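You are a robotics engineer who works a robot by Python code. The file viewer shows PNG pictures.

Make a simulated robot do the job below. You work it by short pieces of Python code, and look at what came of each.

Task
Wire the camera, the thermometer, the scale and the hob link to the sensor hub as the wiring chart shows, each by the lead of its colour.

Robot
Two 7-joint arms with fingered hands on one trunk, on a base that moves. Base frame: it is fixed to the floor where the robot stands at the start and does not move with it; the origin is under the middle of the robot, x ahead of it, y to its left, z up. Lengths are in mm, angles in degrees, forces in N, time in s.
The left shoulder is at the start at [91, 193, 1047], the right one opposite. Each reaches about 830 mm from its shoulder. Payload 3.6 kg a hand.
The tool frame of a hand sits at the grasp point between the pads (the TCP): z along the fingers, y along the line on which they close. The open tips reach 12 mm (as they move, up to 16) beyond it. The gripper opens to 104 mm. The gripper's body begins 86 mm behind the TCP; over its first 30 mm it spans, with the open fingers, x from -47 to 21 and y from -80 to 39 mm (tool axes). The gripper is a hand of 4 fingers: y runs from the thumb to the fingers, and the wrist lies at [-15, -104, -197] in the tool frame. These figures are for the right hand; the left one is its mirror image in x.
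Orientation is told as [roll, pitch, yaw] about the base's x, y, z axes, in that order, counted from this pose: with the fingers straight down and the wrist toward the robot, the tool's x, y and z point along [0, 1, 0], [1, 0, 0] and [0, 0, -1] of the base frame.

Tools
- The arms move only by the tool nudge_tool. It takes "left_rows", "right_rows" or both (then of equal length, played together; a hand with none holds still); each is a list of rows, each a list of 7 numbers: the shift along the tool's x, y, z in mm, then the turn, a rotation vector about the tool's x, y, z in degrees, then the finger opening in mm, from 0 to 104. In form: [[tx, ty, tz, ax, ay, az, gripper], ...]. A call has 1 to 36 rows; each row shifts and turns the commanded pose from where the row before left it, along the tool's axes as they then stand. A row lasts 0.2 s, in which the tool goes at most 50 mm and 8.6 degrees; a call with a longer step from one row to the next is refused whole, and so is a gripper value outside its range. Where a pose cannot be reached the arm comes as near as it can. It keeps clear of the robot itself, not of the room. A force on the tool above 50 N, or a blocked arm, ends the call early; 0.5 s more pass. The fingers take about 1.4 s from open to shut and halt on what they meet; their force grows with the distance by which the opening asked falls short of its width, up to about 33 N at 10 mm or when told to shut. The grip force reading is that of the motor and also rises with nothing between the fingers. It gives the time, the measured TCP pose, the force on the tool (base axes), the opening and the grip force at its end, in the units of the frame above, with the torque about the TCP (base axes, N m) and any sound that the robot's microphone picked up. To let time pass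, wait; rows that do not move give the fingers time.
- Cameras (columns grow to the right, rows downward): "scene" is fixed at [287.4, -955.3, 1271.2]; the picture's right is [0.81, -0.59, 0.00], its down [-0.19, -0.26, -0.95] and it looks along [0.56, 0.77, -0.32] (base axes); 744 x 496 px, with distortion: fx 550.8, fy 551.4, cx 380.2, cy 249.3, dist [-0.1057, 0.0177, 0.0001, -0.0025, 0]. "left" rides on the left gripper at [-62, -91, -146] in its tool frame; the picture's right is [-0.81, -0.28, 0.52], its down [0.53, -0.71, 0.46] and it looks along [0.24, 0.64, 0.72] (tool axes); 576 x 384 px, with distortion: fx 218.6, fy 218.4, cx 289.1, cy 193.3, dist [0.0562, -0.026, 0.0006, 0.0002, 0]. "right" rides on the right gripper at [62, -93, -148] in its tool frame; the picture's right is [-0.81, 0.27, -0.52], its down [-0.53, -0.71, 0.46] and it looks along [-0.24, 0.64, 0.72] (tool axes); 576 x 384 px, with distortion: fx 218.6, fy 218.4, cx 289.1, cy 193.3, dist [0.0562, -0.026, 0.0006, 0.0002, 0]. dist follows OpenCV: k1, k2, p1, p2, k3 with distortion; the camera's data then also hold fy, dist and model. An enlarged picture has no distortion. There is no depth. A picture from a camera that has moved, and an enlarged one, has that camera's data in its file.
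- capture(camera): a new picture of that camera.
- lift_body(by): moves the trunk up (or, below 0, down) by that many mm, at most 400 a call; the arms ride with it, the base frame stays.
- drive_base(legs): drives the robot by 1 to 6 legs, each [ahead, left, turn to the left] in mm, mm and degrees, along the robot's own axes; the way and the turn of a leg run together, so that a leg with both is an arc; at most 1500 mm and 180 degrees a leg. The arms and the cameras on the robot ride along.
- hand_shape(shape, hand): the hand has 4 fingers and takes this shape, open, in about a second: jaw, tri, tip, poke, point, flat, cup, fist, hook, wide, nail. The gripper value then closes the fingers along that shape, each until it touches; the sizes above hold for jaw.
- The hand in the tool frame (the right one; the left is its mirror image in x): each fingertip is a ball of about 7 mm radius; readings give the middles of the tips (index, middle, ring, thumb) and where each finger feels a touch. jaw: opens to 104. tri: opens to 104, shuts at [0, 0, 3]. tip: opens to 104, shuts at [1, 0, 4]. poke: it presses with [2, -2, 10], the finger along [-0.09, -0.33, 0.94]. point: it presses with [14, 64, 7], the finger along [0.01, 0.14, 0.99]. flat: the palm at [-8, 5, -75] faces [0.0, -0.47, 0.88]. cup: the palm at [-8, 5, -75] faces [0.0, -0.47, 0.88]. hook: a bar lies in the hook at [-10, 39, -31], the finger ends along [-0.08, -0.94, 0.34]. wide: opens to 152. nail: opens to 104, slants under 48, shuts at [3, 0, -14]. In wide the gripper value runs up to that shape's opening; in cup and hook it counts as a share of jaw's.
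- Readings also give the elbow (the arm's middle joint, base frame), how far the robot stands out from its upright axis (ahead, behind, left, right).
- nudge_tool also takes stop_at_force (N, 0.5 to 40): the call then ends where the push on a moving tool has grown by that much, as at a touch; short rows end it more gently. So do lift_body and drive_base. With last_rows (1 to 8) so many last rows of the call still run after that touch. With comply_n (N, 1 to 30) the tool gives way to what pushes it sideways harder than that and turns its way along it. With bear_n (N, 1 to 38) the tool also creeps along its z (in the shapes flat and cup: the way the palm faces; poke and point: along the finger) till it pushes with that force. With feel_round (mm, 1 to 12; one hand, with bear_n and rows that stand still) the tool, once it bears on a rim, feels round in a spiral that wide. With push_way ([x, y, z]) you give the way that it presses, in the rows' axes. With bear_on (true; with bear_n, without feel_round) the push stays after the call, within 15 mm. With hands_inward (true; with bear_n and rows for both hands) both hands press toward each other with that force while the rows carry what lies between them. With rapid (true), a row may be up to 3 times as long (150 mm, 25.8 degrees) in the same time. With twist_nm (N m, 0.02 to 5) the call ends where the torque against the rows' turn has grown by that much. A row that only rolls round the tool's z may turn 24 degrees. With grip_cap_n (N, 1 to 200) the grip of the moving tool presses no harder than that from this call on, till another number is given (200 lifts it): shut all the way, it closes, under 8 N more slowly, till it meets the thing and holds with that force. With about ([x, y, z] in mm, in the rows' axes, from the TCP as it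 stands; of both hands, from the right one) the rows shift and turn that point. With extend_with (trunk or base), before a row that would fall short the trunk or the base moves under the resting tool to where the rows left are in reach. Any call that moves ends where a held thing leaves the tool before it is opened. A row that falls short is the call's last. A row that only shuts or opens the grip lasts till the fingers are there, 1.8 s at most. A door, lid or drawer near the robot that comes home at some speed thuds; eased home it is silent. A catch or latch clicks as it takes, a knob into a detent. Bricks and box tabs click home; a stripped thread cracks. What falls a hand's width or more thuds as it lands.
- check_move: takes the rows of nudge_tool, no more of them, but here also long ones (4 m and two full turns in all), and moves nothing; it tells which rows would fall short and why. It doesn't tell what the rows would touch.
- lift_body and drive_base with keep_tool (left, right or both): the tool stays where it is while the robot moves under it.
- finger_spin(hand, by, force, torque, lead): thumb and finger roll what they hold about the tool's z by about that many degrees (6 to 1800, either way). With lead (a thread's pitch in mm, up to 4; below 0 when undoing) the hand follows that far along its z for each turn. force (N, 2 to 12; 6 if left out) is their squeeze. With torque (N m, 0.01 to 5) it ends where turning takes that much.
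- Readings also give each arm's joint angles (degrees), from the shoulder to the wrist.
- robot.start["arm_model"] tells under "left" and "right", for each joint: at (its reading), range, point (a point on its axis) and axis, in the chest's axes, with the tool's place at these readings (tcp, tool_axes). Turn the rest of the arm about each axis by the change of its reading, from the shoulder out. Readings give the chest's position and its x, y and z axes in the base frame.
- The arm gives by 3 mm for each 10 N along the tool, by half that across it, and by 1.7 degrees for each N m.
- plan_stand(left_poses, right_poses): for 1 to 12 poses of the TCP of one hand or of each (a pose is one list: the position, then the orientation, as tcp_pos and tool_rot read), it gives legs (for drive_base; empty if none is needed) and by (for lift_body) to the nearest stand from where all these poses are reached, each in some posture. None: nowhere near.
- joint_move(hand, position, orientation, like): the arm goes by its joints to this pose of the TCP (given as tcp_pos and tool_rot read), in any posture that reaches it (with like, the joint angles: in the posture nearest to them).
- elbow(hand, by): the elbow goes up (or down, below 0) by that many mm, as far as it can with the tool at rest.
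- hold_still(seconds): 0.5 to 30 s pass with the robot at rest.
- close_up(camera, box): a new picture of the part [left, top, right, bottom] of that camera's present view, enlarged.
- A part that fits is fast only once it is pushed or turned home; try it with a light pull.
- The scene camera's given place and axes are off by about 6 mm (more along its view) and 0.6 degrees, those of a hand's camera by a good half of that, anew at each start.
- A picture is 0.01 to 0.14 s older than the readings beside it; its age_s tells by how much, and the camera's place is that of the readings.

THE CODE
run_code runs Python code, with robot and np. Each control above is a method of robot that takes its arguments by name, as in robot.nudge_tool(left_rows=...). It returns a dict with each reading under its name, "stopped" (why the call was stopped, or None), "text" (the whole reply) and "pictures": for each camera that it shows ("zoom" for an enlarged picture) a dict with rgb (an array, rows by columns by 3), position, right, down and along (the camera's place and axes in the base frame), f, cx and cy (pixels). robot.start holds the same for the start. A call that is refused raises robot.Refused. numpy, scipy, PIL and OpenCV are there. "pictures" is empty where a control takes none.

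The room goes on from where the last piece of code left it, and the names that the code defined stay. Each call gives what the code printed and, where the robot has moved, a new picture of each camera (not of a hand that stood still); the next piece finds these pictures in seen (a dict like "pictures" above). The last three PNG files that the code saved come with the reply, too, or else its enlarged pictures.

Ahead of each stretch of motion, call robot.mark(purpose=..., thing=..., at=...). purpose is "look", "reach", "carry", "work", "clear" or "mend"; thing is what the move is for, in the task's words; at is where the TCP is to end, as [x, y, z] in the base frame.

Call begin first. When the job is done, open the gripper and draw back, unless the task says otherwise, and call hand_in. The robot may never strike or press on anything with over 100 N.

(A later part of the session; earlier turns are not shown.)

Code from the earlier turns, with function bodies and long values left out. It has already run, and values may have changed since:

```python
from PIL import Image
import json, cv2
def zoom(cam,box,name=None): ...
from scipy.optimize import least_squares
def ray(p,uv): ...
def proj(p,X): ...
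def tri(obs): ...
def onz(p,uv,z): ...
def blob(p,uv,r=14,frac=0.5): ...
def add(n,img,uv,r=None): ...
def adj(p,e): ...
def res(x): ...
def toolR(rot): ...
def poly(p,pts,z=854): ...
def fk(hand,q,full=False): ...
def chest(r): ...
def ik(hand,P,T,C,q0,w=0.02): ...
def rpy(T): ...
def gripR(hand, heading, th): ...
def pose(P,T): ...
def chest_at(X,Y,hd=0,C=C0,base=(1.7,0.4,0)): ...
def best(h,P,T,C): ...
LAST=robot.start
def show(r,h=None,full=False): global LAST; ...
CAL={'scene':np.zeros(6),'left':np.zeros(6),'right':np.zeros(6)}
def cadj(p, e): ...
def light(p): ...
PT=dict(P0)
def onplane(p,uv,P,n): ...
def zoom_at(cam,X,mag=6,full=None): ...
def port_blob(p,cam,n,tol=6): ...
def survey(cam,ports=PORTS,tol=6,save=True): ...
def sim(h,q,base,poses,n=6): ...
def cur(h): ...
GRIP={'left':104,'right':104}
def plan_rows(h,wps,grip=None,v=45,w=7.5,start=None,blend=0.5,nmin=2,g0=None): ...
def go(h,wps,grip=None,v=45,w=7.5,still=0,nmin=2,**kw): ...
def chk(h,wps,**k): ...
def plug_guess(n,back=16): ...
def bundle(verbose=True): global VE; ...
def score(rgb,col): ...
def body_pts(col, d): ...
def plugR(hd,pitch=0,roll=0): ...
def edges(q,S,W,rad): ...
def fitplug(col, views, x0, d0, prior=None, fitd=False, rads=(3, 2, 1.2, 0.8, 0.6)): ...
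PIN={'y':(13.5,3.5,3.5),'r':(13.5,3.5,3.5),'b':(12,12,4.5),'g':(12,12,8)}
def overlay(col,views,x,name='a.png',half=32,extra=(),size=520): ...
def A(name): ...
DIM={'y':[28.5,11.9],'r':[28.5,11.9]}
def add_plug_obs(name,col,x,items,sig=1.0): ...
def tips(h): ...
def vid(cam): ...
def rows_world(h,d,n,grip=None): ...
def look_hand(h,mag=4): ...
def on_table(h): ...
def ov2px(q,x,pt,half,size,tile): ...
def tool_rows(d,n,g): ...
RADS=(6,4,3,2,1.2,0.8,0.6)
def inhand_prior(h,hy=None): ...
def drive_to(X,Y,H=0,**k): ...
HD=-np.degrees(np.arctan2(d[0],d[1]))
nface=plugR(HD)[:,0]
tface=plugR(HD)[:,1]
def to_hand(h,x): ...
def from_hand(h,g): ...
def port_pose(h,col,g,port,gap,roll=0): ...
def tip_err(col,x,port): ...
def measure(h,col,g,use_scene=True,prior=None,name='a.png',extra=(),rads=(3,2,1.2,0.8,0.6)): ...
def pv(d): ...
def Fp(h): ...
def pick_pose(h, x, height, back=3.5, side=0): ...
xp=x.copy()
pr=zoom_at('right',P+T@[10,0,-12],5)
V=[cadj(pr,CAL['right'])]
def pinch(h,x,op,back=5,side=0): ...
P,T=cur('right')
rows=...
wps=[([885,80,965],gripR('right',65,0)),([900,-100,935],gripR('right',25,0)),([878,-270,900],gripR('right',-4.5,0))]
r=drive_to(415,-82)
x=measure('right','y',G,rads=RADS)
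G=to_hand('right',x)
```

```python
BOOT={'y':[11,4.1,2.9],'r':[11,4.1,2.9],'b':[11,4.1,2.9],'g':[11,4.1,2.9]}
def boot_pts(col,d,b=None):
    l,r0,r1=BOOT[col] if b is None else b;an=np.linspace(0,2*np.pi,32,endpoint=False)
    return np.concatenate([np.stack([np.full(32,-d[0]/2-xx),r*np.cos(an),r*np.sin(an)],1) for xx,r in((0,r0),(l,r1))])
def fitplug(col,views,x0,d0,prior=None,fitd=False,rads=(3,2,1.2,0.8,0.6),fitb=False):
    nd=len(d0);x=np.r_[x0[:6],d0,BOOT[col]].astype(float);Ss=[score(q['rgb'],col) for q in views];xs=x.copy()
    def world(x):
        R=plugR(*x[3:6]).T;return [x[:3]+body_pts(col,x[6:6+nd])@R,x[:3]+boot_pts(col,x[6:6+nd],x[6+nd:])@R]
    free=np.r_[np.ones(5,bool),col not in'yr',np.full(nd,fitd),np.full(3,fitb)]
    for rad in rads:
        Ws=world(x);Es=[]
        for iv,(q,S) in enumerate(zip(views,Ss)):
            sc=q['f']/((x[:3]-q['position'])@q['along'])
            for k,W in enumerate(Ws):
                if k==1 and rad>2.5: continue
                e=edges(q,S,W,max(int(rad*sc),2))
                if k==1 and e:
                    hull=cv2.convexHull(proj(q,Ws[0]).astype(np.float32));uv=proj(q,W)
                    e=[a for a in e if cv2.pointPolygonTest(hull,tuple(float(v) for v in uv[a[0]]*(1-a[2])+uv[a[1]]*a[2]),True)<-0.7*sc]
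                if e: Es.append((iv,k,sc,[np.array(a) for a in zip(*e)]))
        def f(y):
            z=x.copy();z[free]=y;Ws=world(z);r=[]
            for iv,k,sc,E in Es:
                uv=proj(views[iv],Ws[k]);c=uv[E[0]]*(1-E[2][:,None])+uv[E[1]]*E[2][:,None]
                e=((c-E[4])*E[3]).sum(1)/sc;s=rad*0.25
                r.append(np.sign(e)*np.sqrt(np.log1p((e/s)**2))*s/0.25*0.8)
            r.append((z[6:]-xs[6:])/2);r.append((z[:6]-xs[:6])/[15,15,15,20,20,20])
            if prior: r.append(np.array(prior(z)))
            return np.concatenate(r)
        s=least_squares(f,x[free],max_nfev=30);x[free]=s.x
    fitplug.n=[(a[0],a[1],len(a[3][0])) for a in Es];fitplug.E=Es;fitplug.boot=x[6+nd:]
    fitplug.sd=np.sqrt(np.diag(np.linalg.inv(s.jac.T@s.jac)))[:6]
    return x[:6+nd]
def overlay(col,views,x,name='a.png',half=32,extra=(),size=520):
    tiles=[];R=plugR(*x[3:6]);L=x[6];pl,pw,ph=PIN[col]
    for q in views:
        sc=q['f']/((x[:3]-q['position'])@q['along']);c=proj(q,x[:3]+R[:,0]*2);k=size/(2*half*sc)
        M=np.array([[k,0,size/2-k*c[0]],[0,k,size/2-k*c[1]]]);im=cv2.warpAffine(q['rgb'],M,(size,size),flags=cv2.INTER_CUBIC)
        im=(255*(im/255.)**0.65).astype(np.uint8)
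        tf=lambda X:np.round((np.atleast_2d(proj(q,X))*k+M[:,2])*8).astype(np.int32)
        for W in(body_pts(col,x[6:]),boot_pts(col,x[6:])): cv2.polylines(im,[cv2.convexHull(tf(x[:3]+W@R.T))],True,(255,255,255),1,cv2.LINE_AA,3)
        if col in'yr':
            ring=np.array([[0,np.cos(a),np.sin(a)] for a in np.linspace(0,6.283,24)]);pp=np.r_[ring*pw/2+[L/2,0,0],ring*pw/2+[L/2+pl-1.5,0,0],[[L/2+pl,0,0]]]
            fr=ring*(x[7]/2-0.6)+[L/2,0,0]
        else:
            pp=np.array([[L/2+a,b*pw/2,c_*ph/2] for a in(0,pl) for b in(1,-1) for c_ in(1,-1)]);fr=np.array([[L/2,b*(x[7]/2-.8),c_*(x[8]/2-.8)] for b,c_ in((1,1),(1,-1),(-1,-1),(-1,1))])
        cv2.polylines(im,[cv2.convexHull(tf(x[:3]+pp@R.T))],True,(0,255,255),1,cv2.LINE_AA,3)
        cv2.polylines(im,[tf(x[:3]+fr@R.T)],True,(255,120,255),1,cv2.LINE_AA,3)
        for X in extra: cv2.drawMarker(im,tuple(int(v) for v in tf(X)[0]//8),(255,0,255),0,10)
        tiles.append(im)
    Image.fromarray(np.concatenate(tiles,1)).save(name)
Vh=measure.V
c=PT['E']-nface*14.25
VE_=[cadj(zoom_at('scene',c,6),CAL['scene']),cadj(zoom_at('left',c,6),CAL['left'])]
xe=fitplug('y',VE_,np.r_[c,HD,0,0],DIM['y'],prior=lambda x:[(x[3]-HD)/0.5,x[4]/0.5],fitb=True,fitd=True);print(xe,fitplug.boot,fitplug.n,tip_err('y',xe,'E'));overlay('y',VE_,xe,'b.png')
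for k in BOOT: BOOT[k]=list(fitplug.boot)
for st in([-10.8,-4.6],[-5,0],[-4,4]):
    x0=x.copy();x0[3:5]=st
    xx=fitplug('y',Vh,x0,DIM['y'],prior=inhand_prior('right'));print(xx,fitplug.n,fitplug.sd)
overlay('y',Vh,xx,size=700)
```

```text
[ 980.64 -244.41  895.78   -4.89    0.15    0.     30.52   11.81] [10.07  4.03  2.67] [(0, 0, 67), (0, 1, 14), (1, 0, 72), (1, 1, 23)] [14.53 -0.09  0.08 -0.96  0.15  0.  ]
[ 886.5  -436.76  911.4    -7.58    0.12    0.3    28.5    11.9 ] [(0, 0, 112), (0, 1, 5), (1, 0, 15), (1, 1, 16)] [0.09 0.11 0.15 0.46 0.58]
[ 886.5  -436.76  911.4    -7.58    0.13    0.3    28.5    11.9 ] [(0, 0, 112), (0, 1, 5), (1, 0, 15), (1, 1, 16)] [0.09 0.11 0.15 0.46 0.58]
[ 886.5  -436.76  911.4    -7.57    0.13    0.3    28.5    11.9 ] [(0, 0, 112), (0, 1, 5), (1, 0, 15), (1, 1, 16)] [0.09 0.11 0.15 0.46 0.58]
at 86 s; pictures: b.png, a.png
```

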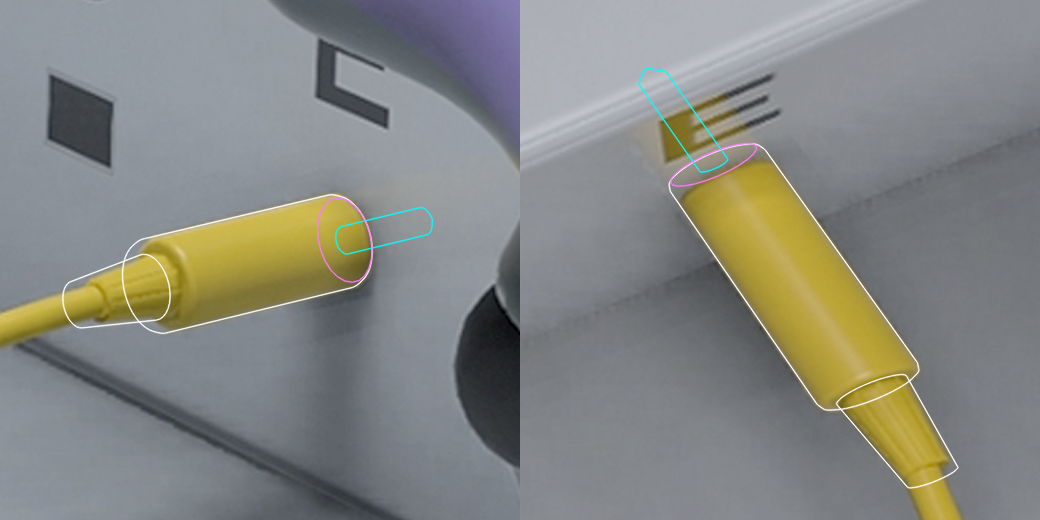

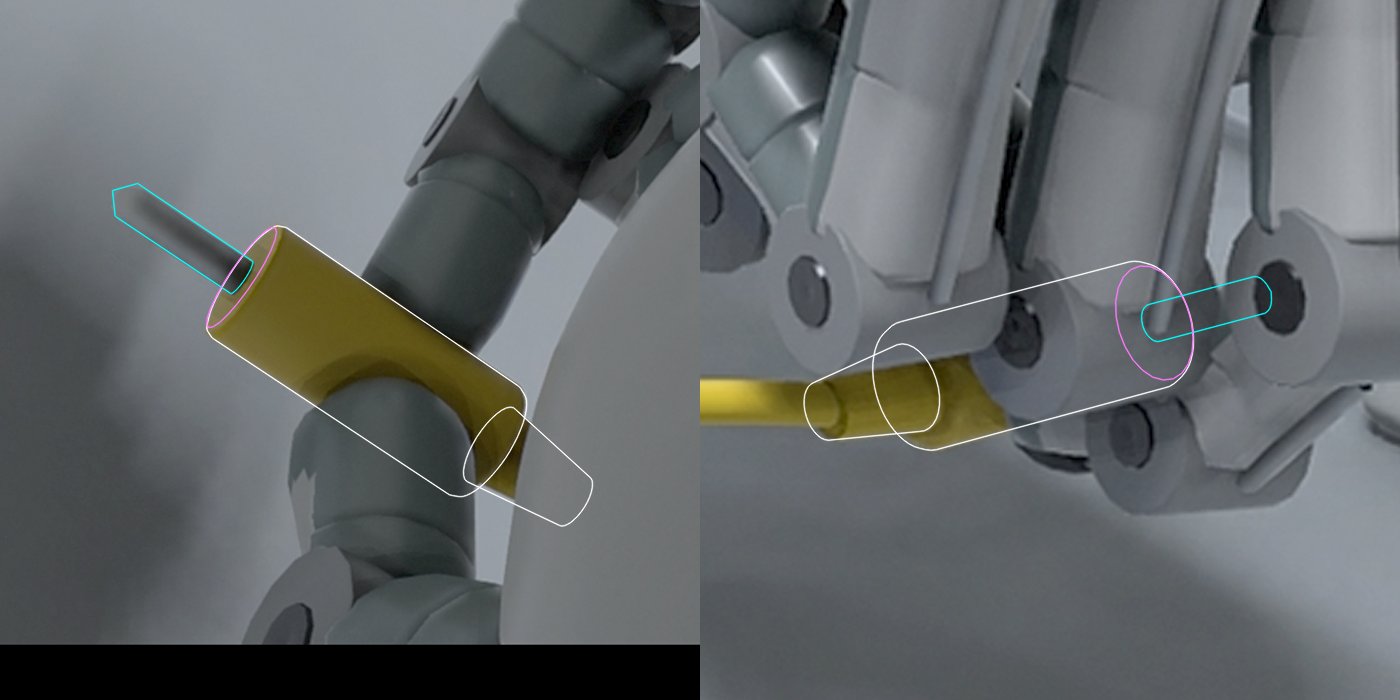

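```python
G=to_hand('right',xx)
Pd,Td=port_pose('right','y',G,'scale',4.5);print(Pd,rpy(Td))
r=go('right',[(Pd-nface*15,Td),(Pd,Td)],v=16,still=2)
x=measure('right','y',G,extra=[PT['scale']]);e=tip_err('y',x,'scale');print('tip err',e,tip_err('y',from_hand('right',G),'scale'))
```

```text
[ 940.95 -442.4   883.02] [  0.27   0.3  -91.05]
t 88.0 stopped None base [417.6, -75.6, -0.2]
right tcp [942.5, -440.8, 881.7] rot [0.0, 0.2, -91.3] F [0.2, -0.4, -1.0] T [0.01, -0.02, 0.01] w 5.5 gf 17.2
  q [53.9, 1.8, 9.1, 81.3, -41.2, -103.5, 68.3] elbow [658.4, -290.6, 991.2] tips [[8.7, 7.3, -13.9], [-8.2, -1.1, -58.6], [-24.3, -4.1, -66.5], [0.3, -11.4, -16.5]]
  | left_mean force: [0.04, 0.07, -0.09]
  | right_mean force: [0.4, -0.05, -0.3]
  | right_touch: [[7.1, 3.7, -12.5], -, -, [3.1, -6.5, -14.0]]
  | right joints allow a turn about the tool's z of: [70.0, -190.0]
plug [ 949.57 -440.1   895.46   18.63    1.59    0.18] n [(0, 0, 108), (0, 1, 4), (1, 0, 11), (1, 1, 5)] sd [0.13 0.18 0.27 0.57 1.02] in hand [  7.05  -0.91 -13.75]
tip err [-6.36 10.89  0.63 22.56  1.59  0.18] [-3.    1.57 -1.5  -0.25 -0.26  0.18]
at 88 s; pictures: scene, right, a.png
```

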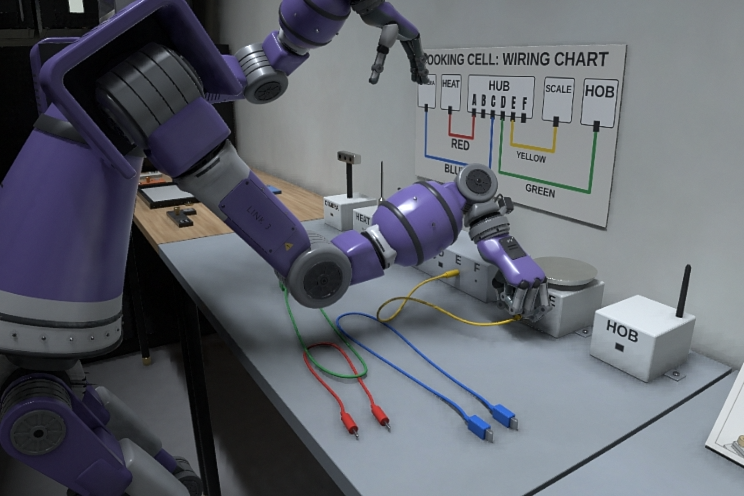

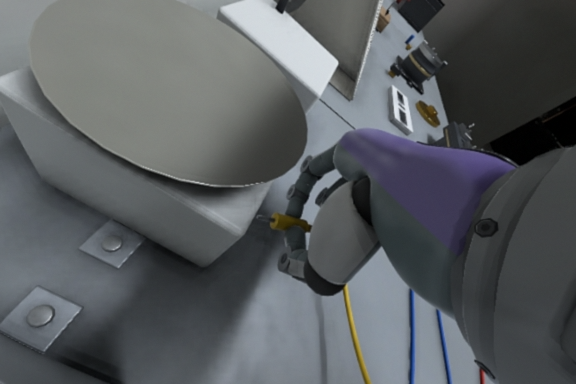

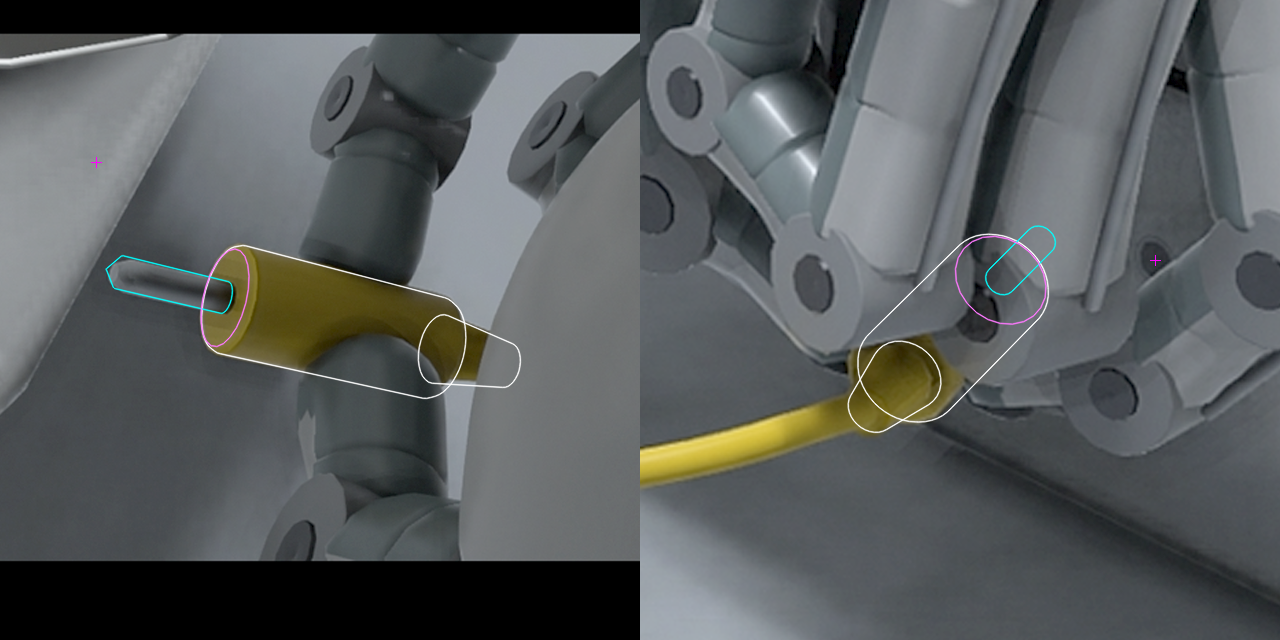

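```python
robot.mark(purpose='mend',thing='yellow lead',at=[float(v) for v in cur('right')[0]])
G=to_hand('right',x)
r=show(robot.nudge_tool(right_rows=[[0,0,0,0,0,0,0]]*3,grip_cap_n=8),'right')
x=measure('right','y',G,extra=[PT['scale']],rads=RADS);e=tip_err('y',x,'scale');print('tip err',e)
```

```text
t 88.9 stopped None base [417.6, -75.6, -0.2]
right tcp [942.2, -440.7, 881.6] rot [0.1, 0.2, -91.3] F [0.0, 0.3, -1.1] T [0.01, 0.0, 0.02] w 6.5 gf 8.3
  q [53.9, 1.8, 9.1, 81.4, -41.2, -103.5, 68.3] elbow [655.6, -287.2, 988.5] tips [[3.5, 8.7, -13.4], [-8.2, -1.1, -58.6], [-24.3, -4.1, -66.5], [3.3, -13.4, -15.6]]
  | left_mean force: [0.04, -0.08, 0.12]
  | right_mean force: [-0.01, 0.02, -0.17]
  | right_touch: [[4.3, 4.4, -14.4], -, -, [4.3, -6.9, -13.5]]
  | right joints allow a turn about the tool's z of: [70.0, -190.0]
plug [ 949.86 -440.7   895.41   -5.23    0.17    0.15] n [(0, 0, 113), (0, 1, 6), (1, 0, 12), (1, 1, 11)] sd [0.09 0.12 0.17 0.52 0.64] in hand [  7.68  -0.22 -13.8 ]
tip err [-3.87 -1.16 -0.11 -1.3   0.17  0.15]
at 90 s; pictures: scene, a.png
```

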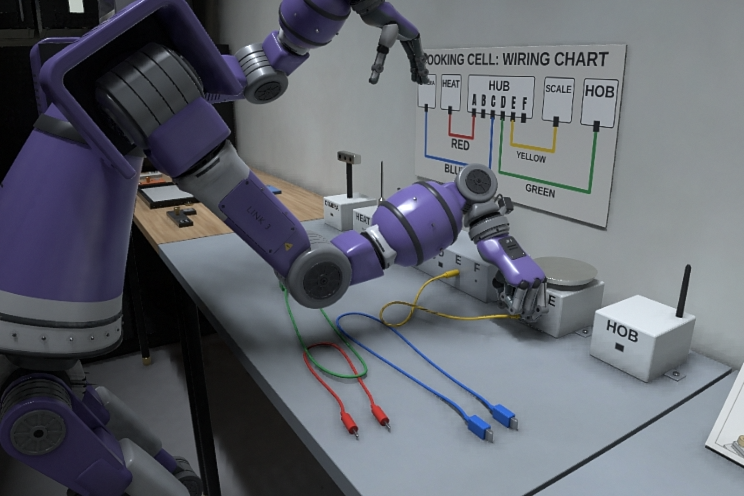

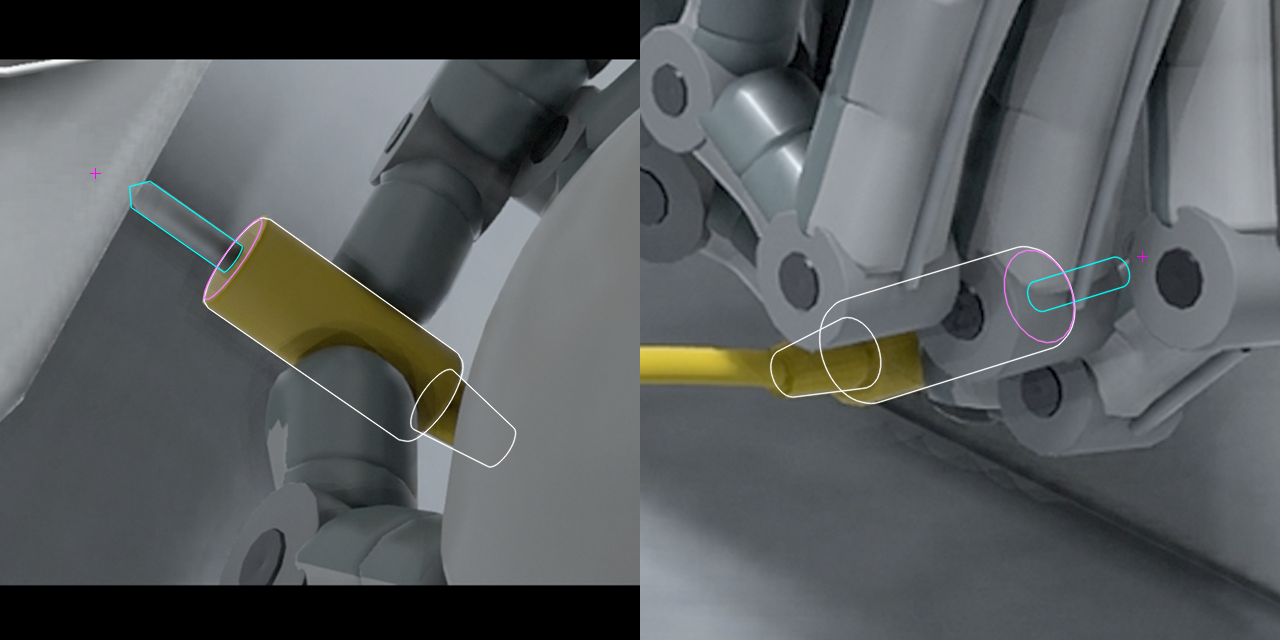

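```python
G=to_hand('right',x)
def slide_in(h,col,port,e,depth=11,stop=6):
    robot.mark(purpose='work',thing={'y':'yellow','r':'red','g':'green','b':'blue'}[col]+' lead',at=[float(v) for v in cur(h)[0]+nface*(PIN[col][0]-e[0])])
    tot=depth-e[0]+2-1;n=int(np.ceil(tot/2))
    rows=rows_world(h,pv([1,-e[1],-e[2]]),1)+rows_world(h,pv([tot,0,0]),n)
    P0=cur(h)[0];r=show(robot.nudge_tool(**{h+'_rows':rows},stop_at_force=stop),h)
    d=(cur(h)[0]-P0)@nface+e[0];print('depth by travel',d,'F',Fp(h));return d
def press(h,f=17,cap=17,n=7):
    P,T=cur(h);way=[float(v) for v in T.T@nface];P0=P
    r=show(robot.nudge_tool(**{h+'_rows':[[0,0,0,0,0,0,0]]*n},bear_n=f,push_way=way,grip_cap_n=cap),h)
    print('went',(cur(h)[0]-P0)@nface,'F',Fp(h));return 'snap' in r['text'] or 'click' in r['text']
d=slide_in('right','y','scale',e)
if d>6: ok=press('right',n=8)
c=PT['scale']-nface*14.25
overlay('y',[cadj(zoom_at('right',c,5),CAL['right']),cadj(zoom_at('scene',c,6),CAL['scene'])],np.r_[c,HD,0,0,DIM['y']],size=640)
```

```text
t 91.5 stopped stopped in row 7 (right hand): the force on the tool changed by as much as was asked; the commanded pose now lies on the row's line, as far along as the tool got base [417.7, -75.6, -0.2]
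right tcp [947.9, -441.9, 881.0] rot [0.1, 0.2, -91.3] F [-1.9, 1.0, 0.0] T [-0.03, -0.06, 0.0] w 6.7 gf 8.0
  q [55.1, 1.8, 9.1, 79.0, -41.2, -102.7, 69.0] elbow [662.4, -290.5, 993.9] tips [[3.5, 8.7, -13.4], [-8.2, -1.1, -58.6], [-24.3, -4.1, -66.5], [3.5, -12.5, -15.0]]
  | right_touch: [[3.2, 5.0, -14.3], -, -, [1.7, -6.7, -14.7]]
  | right joints allow a turn about the tool's z of: [60.0, -190.0]
  | stopped in row 7 (right hand): the force on the tool changed by as much as was asked; the commanded pose now lies on the row's line, as far along as the tool got
depth by travel 1.903505446708297 F [-1.96  0.87  0.  ]
at 92 s; pictures: scene, right, a.png
```

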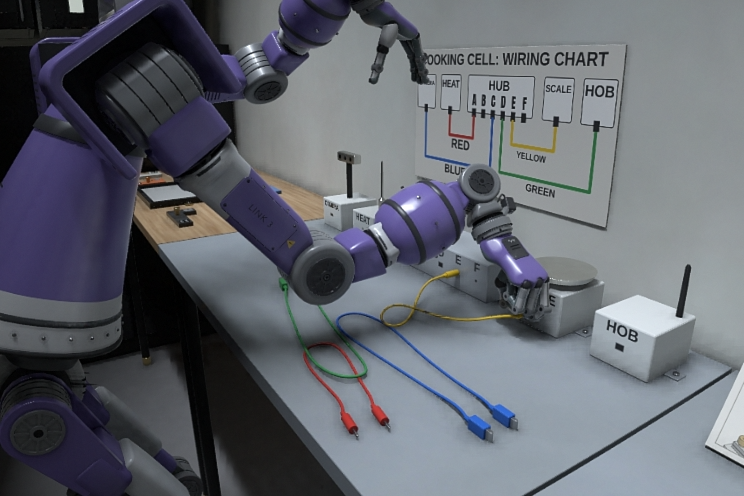

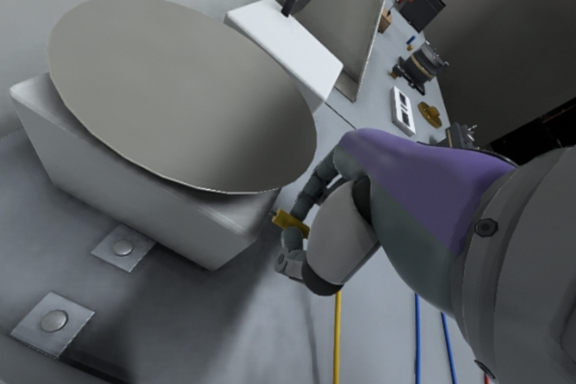

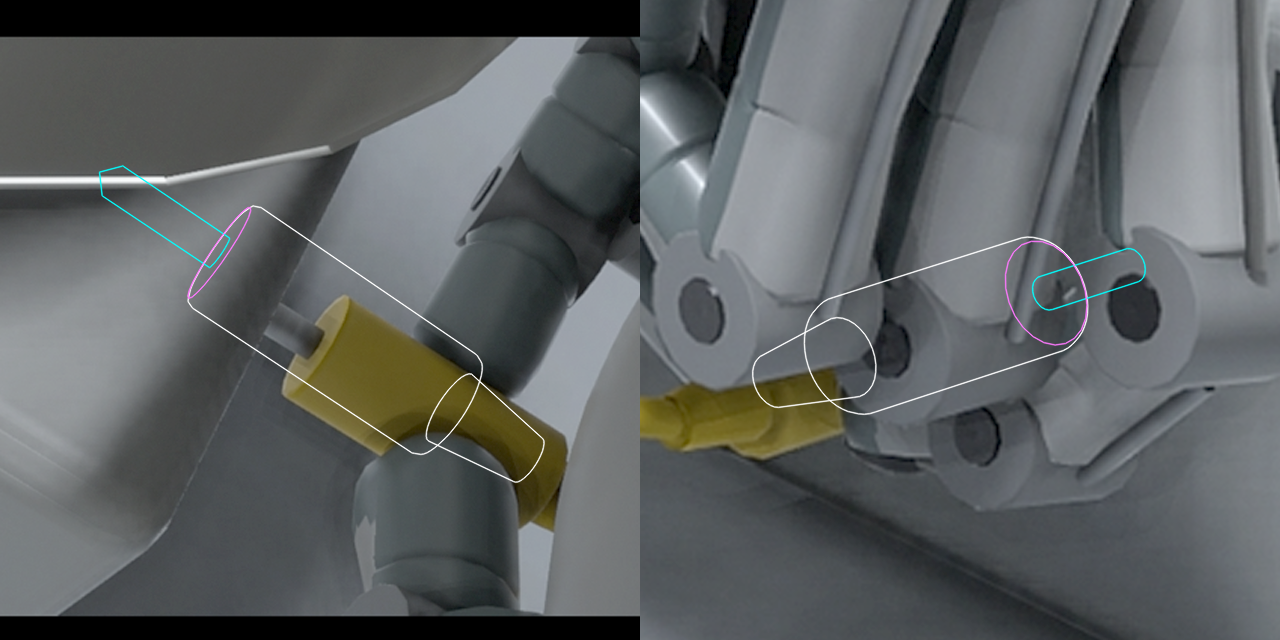

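```python
x=measure('right','y',G,extra=[PT['scale']],rads=RADS);e=tip_err('y',x,'scale');print('tip err',e)
q=measure.V[1];uv=proj(q,PT['scale']);u,v=uv.astype(int)
im=cv2.resize(q['rgb'][v-30:v+30,u-45:u+45],None,fx=10,fy=10,interpolation=cv2.INTER_CUBIC);im=(255*(im/255.)**0.6).astype(np.uint8)
cv2.drawMarker(im,(int((uv[0]-u+45.5)*10),int((uv[1]-v+30.5)*10)),(255,0,255),0,20);Image.fromarray(im).save('b.png')
```

```text
plug [ 954.63 -439.44  893.45   -3.29   -0.88    0.15] n [(0, 0, 118), (1, 0, 16), (1, 1, 16)] sd [0.08 0.1  0.14 0.4  0.53] in hand [  6.7   -2.66 -12.43]
tip err [ 0.81  1.38 -2.59  0.64 -0.88  0.15]
at 92 s; pictures: a.png, b.png
```

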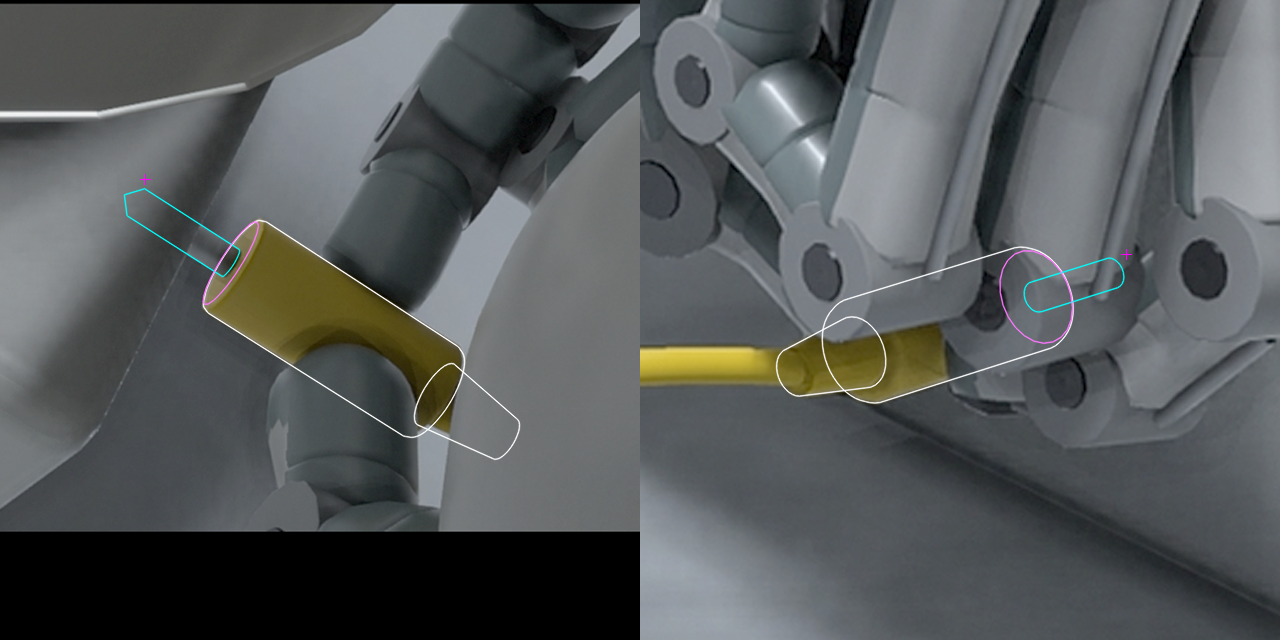

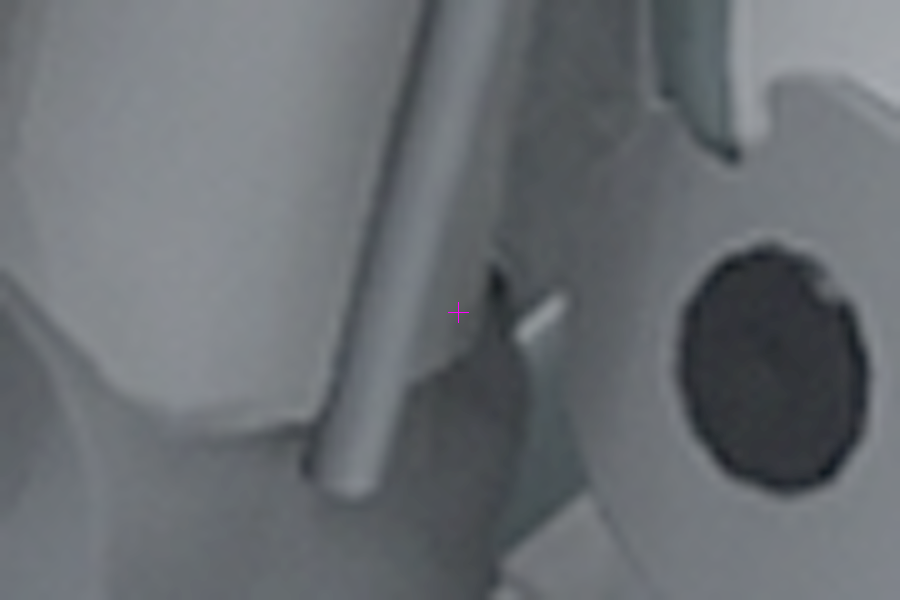

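```python
G=to_hand('right',x)
rows=rows_world('right',pv([-1.8,-0.5,1.2]),1)+rows_world('right',pv([0,-0.7,1.4]),1)+rows_world('right',pv([1.0,0,0.2]),1)+[[0]*7]
r=show(robot.nudge_tool(right_rows=rows),'right')
x=measure('right','y',G,extra=[PT['scale']],rads=RADS);e=tip_err('y',x,'scale');print('tip err',e)
```

```text
t 92.4 stopped None base [417.6, -75.6, -0.2]
right tcp [948.1, -441.7, 885.0] rot [0.0, 0.2, -91.3] F [0.0, -0.1, 1.0] T [-0.02, -0.03, 0.0] w 6.8 gf 8.2
  q [55.3, 1.8, 9.1, 79.4, -41.3, -103.2, 68.6] elbow [662.4, -290.5, 993.9] tips [[3.5, 8.7, -13.4], [-8.2, -1.1, -58.6], [-24.3, -4.1, -66.5], [3.5, -12.5, -15.0]]
  | right_touch: [[3.1, 4.4, -13.0], -, -, [3.9, -7.3, -14.0]]
  | right joints allow a turn about the tool's z of: [60.0, -190.0]
plug [ 955.47 -438.88  896.5    -3.91   -1.95    0.14] n [(0, 0, 113), (0, 1, 4), (1, 0, 17), (1, 1, 14)] sd [0.08 0.09 0.12 0.42 0.5 ] in hand [  7.3   -3.03 -11.49]
tip err [ 1.59  1.69 -0.07  0.02 -1.95  0.14]
at 92 s; pictures: scene, right, a.png
```

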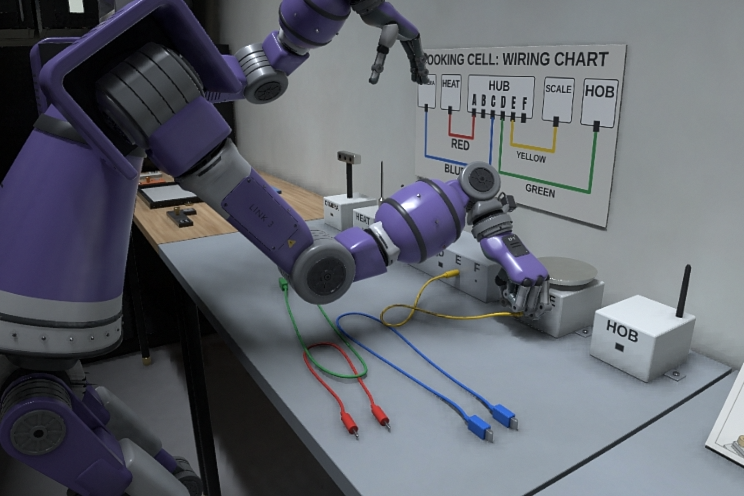

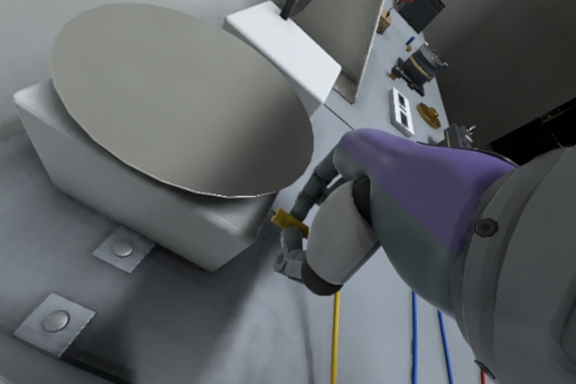

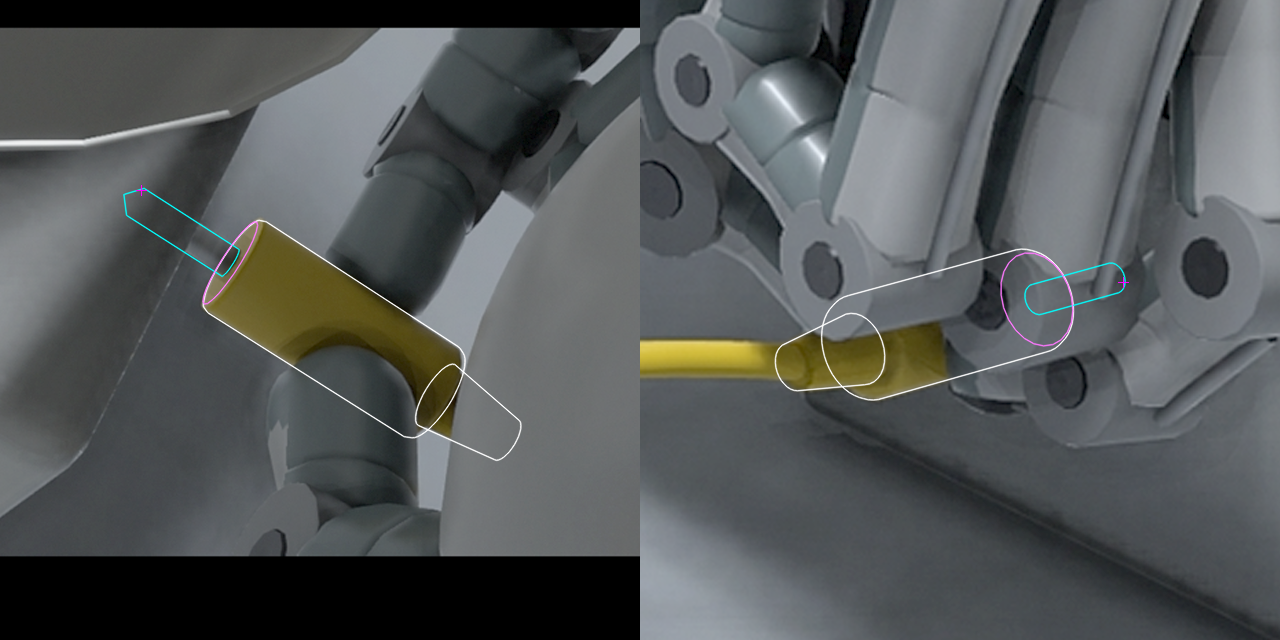

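```python
d=slide_in('right','y','scale',[1.0,0.5,0])
if d>6: ok=press('right',n=8)
overlay('y',[cadj(zoom_at('right',c,5),CAL['right']),cadj(zoom_at('scene',c,6),CAL['scene'])],np.r_[c,HD,0,0,DIM['y']],size=640)
```

```text
t 94.2 stopped stopped in row 6 (right hand): the force on the tool changed by as much as was asked; the commanded pose now lies on the row's line, as far along as the tool got base [417.7, -75.6, -0.2]
right tcp [953.4, -441.9, 887.1] rot [0.1, 0.2, -91.3] F [-1.0, -0.4, -0.3] T [0.0, -0.04, -0.03] w 6.8 gf 7.9
  q [56.3, 1.9, 9.2, 77.9, -41.3, -102.7, 68.9] elbow [668.9, -292.7, 998.1] tips [[3.5, 8.7, -13.4], [-8.2, -1.1, -58.6], [-24.3, -4.1, -66.5], [3.5, -12.5, -15.0]]
  | right_touch: [[2.7, 3.7, -12.9], -, -, [2.4, -7.2, -13.4]]
  | right joints allow a turn about the tool's z of: [60.0, -180.0]
  | stopped in row 6 (right hand): the force on the tool changed by as much as was asked; the commanded pose now lies on the row's line, as far along as the tool got
depth by travel 6.301257766690367 F [-0.97 -0.47 -0.3 ]
t 95.9 stopped None base [417.6, -75.6, -0.2]
right tcp [959.3, -444.2, 886.1] rot [0.0, 0.2, -91.5] F [-13.7, -1.0, -0.9] T [0.02, -0.2, -0.02] w 5.4 gf 16.8
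  q [57.9, 2.0, 9.2, 75.1, -41.5, -101.9, 69.8] elbow [676.7, -289.8, 1006.6] tips [[4.9, 9.4, -12.5], [-8.2, -1.1, -58.6], [-24.3, -4.1, -66.5], [-0.7, -10.9, -14.8]]
  | left_mean force: [-0.12, -0.13, -0.1]
  | right_mean force: [-9.34, -0.43, -0.42]
  | right_touch: [[3.3, 5.2, -11.0], -, -, [-1.6, -6.3, -11.9]]
  | right joints allow a turn about the tool's z of: [50.0, -180.0]
went 6.0436123357750295 F [-9.29 -1.07 -0.42]
at 96 s; pictures: scene, right, a.png
```

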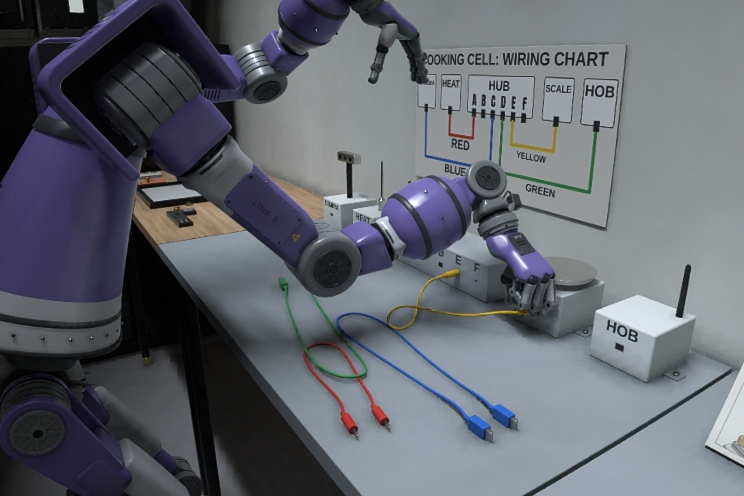

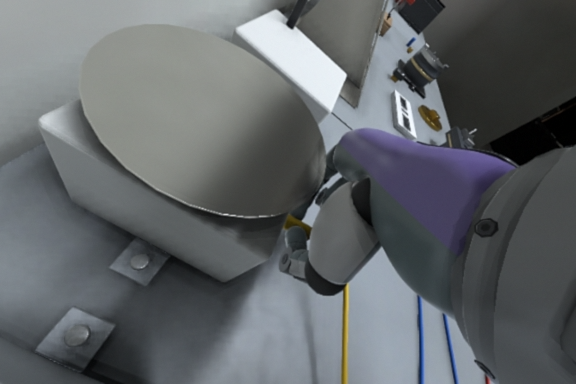

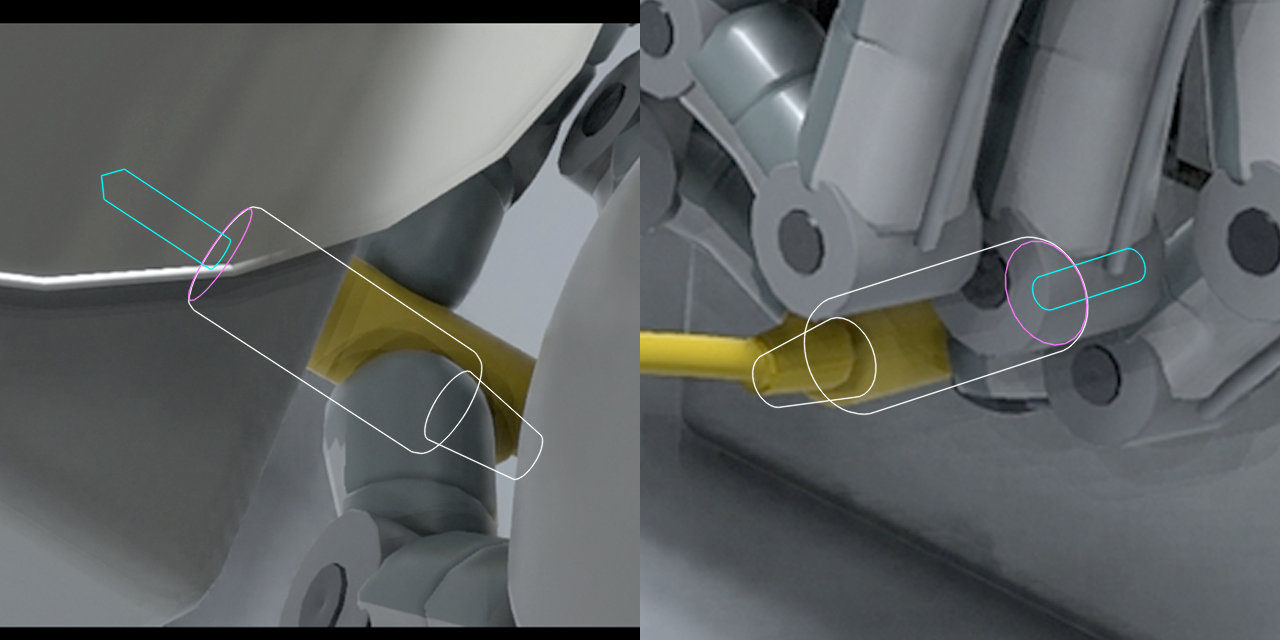

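```python
V=[cadj(zoom_at('right',c-nface*10,5),CAL['right']),cadj(zoom_at('scene',c-nface*10,6),CAL['scene'])]
for back in (4,8,12):
    x=fitplug('y',V,np.r_[c-nface*back+[0,0,1.5],HD,0,0],DIM['y'],prior=lambda x:[tip_err('y',x,'scale')[1]/1.0],rads=RADS);print(back,x[:6],fitplug.n,tip_err('y',x,'scale'))
overlay('y',V,x,size=760,extra=[PT['scale']])
```

```text
4 [ 962.92 -441.95  897.34   -2.2    -3.26    0.  ] [(0, 0, 67), (0, 1, 2), (1, 0, 23), (1, 1, 12)] [ 9.2  -0.03  0.12  1.73 -3.26  0.  ]
8 [ 962.92 -441.95  897.34   -2.2    -3.27    0.  ] [(0, 0, 67), (0, 1, 2), (1, 0, 23), (1, 1, 12)] [ 9.2  -0.03  0.12  1.73 -3.27  0.  ]
12 [ 954.56 -441.02  898.71   -5.53   -8.23    0.  ] [(0, 0, 69), (1, 0, 16), (1, 1, 6)] [ 0.55 -1.3  -0.94 -1.6  -8.23  0.  ]
at 96 s; pictures: a.png
```

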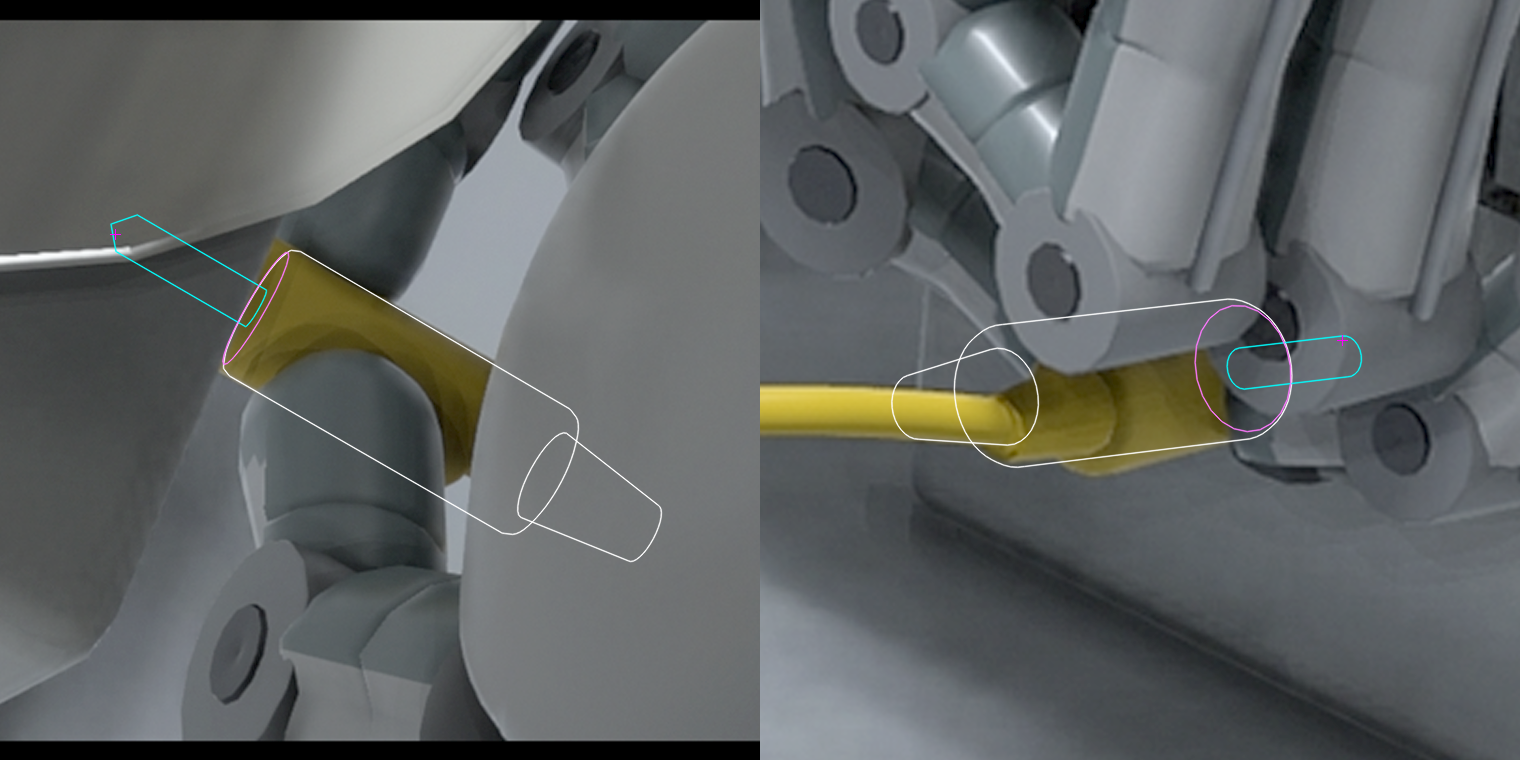

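```python
P,T=cur('right');way=[float(v) for v in T.T@nface]
r=show(robot.nudge_tool(right_rows=rows_world('right',pv([0,0.6,-2.6]),2)+[[0]*7]*5,bear_n=19,push_way=way,grip_cap_n=19),'right')
V=[cadj(zoom_at('right',c,5),CAL['right']),cadj(zoom_at('scene',c,6),CAL['scene'])]
x=fitplug('y',V,np.r_[c-nface*2,HD,0,0],DIM['y'],prior=lambda x:[tip_err('y',x,'scale')[1]/0.5],rads=RADS);print(x[:6],fitplug.n,tip_err('y',x,'scale'))
overlay('y',V,x,size=640,extra=[PT['scale']])
```

```text
t 97.5 stopped None base [417.5, -75.6, -0.2]
right tcp [964.5, -441.8, 883.7] rot [0.2, 0.1, -91.1] F [-16.1, 0.9, 1.4] T [-0.05, -0.21, -0.04] w 6.3 gf 18.8
  q [59.1, 2.0, 9.2, 72.5, -41.4, -100.7, 70.7] elbow [679.4, -287.7, 1009.9] tips [[3.7, 9.1, -14.1], [-8.2, -1.1, -58.6], [-24.3, -4.1, -66.5], [1.7, -10.4, -14.7]]
  | left_mean force: [-0.05, 0.03, 0.05]
  | right_mean force: [-11.75, 0.33, 1.43]
  | right_touch: [[2.8, 5.3, -10.5], -, -, [1.4, -6.4, -11.9]]
  | right joints allow a turn about the tool's z of: [40.0, -170.0]
  | heard: snap
[ 969.86 -443.64  891.93    0.04   -6.84    0.  ] [(0, 0, 30), (1, 0, 18), (1, 1, 1)] [16.03 -0.15 -7.05  3.97 -6.84  0.  ]
at 98 s; pictures: scene, right, a.png
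```

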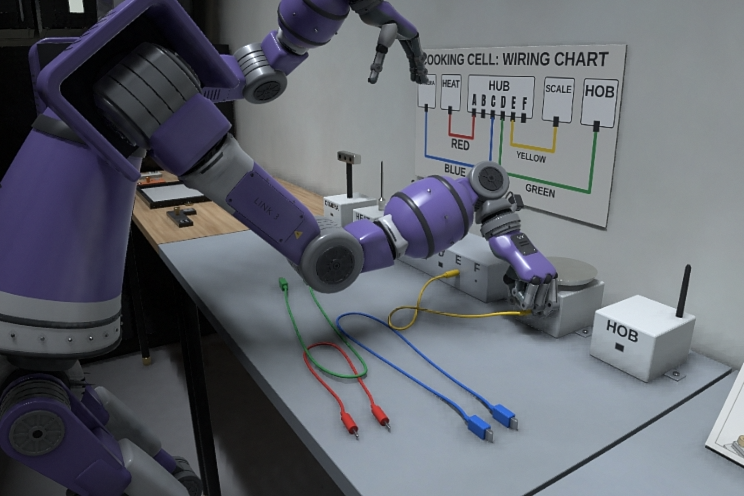

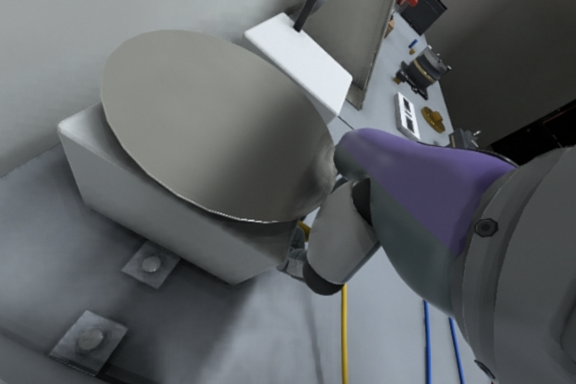

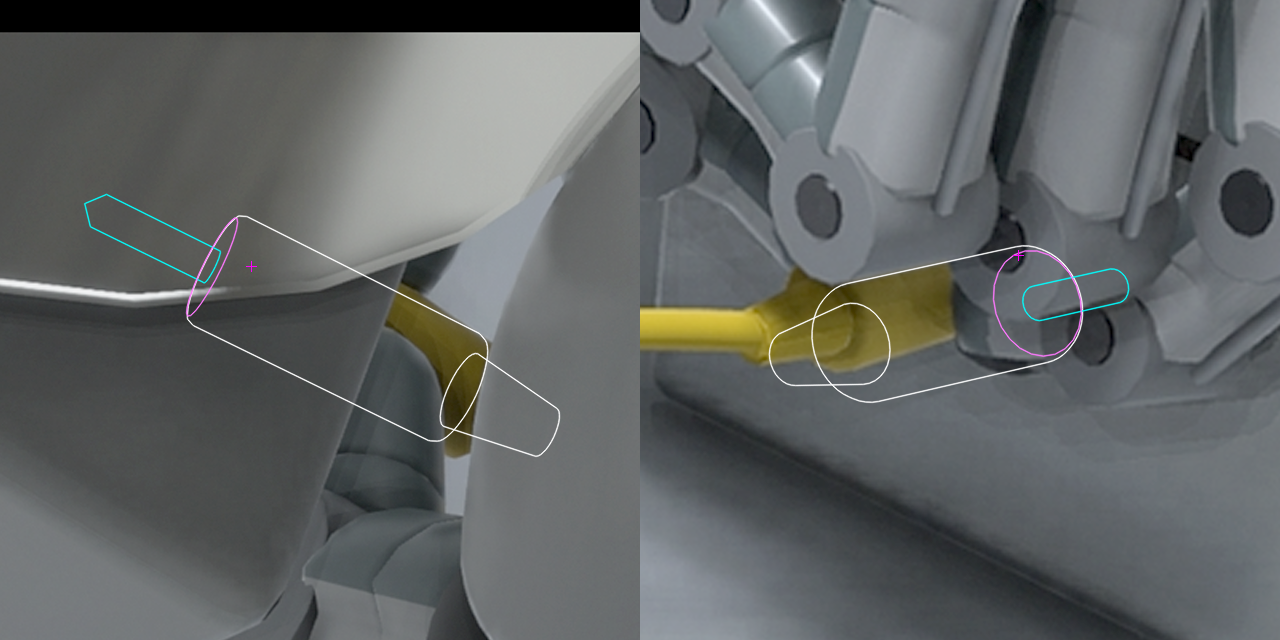

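```python
def release(h,op,thing,up=(-6,0,26),then=(-45,0,70)):
    P,T=cur(h);robot.mark(purpose='clear',thing=thing,at=[float(v) for v in P+pv(then)])
    rows=rows_world(h,pv([-3,0,0]),1,grip=0)+[[0,0,0,0,0,0,op]];GRIP[h]=op
    P1=P+pv([-3,0,0])
    rows+=plan_rows(h,[(P1+pv(up),T),(P+pv(then),T)],start=(P1,T),v=25,grip=op)
    return show(robot.nudge_tool(**{h+'_rows':rows}),h)
r=release('right',24,'yellow lead')
def seated(col,port,name='a.png'):
    d=DIM[col];c=PT[port]-nface*d[0]/2;V=[cadj(zoom_at('scene',c,6),CAL['scene'])]
    x=fitplug(col,V,np.r_[c,HD,0,0],d,prior=lambda x:[(x[:3]-c)@tface/0.1,(x[3]-HD)/0.5],rads=(4,3,2,1.2,0.8,0.6));print(port,'depth etc',tip_err(col,x,port),'of',PIN[col][0]);overlay(col,V,x,name);return x
seated('y','scale')
C=chest(LAST)
for q in([115,2,9,85,-41,-95,71],[118,5,-15,90,0,-95,65],[120,8,-30,85,20,-100,60]):
    p,t,pts=fk('right',q,True);print(q,C[0]+C[1]@p,rpy(C[1]@t),'elbow',C[0]+C[1]@pts[3],'wrist',C[0]+C[1]@pts[5])
p=robot.close_up(camera='scene',box=[270,255,570,455])
```

```text
t 100.3 stopped None base [417.6, -75.6, -0.2]
right tcp [928.4, -440.6, 955.5] rot [0.1, 0.1, -90.9] F [-0.1, 0.1, -0.1] T [0.03, 0.02, -0.01] w 24.5 gf 0.1
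  q [56.9, 2.5, 8.2, 91.5, -43.7, -113.7, 59.3] elbow [672.4, -290.3, 999.1] tips [[2.4, 18.2, -13.9], [-8.0, -2.4, -47.8], [-25.1, -7.0, -54.9], [3.5, -20.2, -14.5]]
  | right joints allow a turn about the tool's z of: [110.0, -260.0]
scale depth etc [14.7   0.07  0.04  0.13 -0.22  0.  ] of 14
[115, 2, 9, 85, -41, -95, 71] [ 995.16 -454.02 1532.41] [ 72.87  -2.85 -93.03] elbow [ 774.31 -290.93 1287.28] wrist [ 808.12 -337.49 1570.94]
[118, 5, -15, 90, 0, -95, 65] [ 997.72 -212.5  1579.64] [ 65.35 -31.71 -53.24] elbow [ 771.18 -295.14 1302.75] wrist [ 774.3  -223.43 1583.15]
[120, 8, -30, 85, 20, -100, 60] [1011.85 -133.93 1489.4 ] [ 35.55 -31.24 -26.8 ] elbow [ 768.64 -304.44 1310.45] wrist [ 804.66 -171.41 1564.98]
at 100 s; pictures: scene, right, a.png
```

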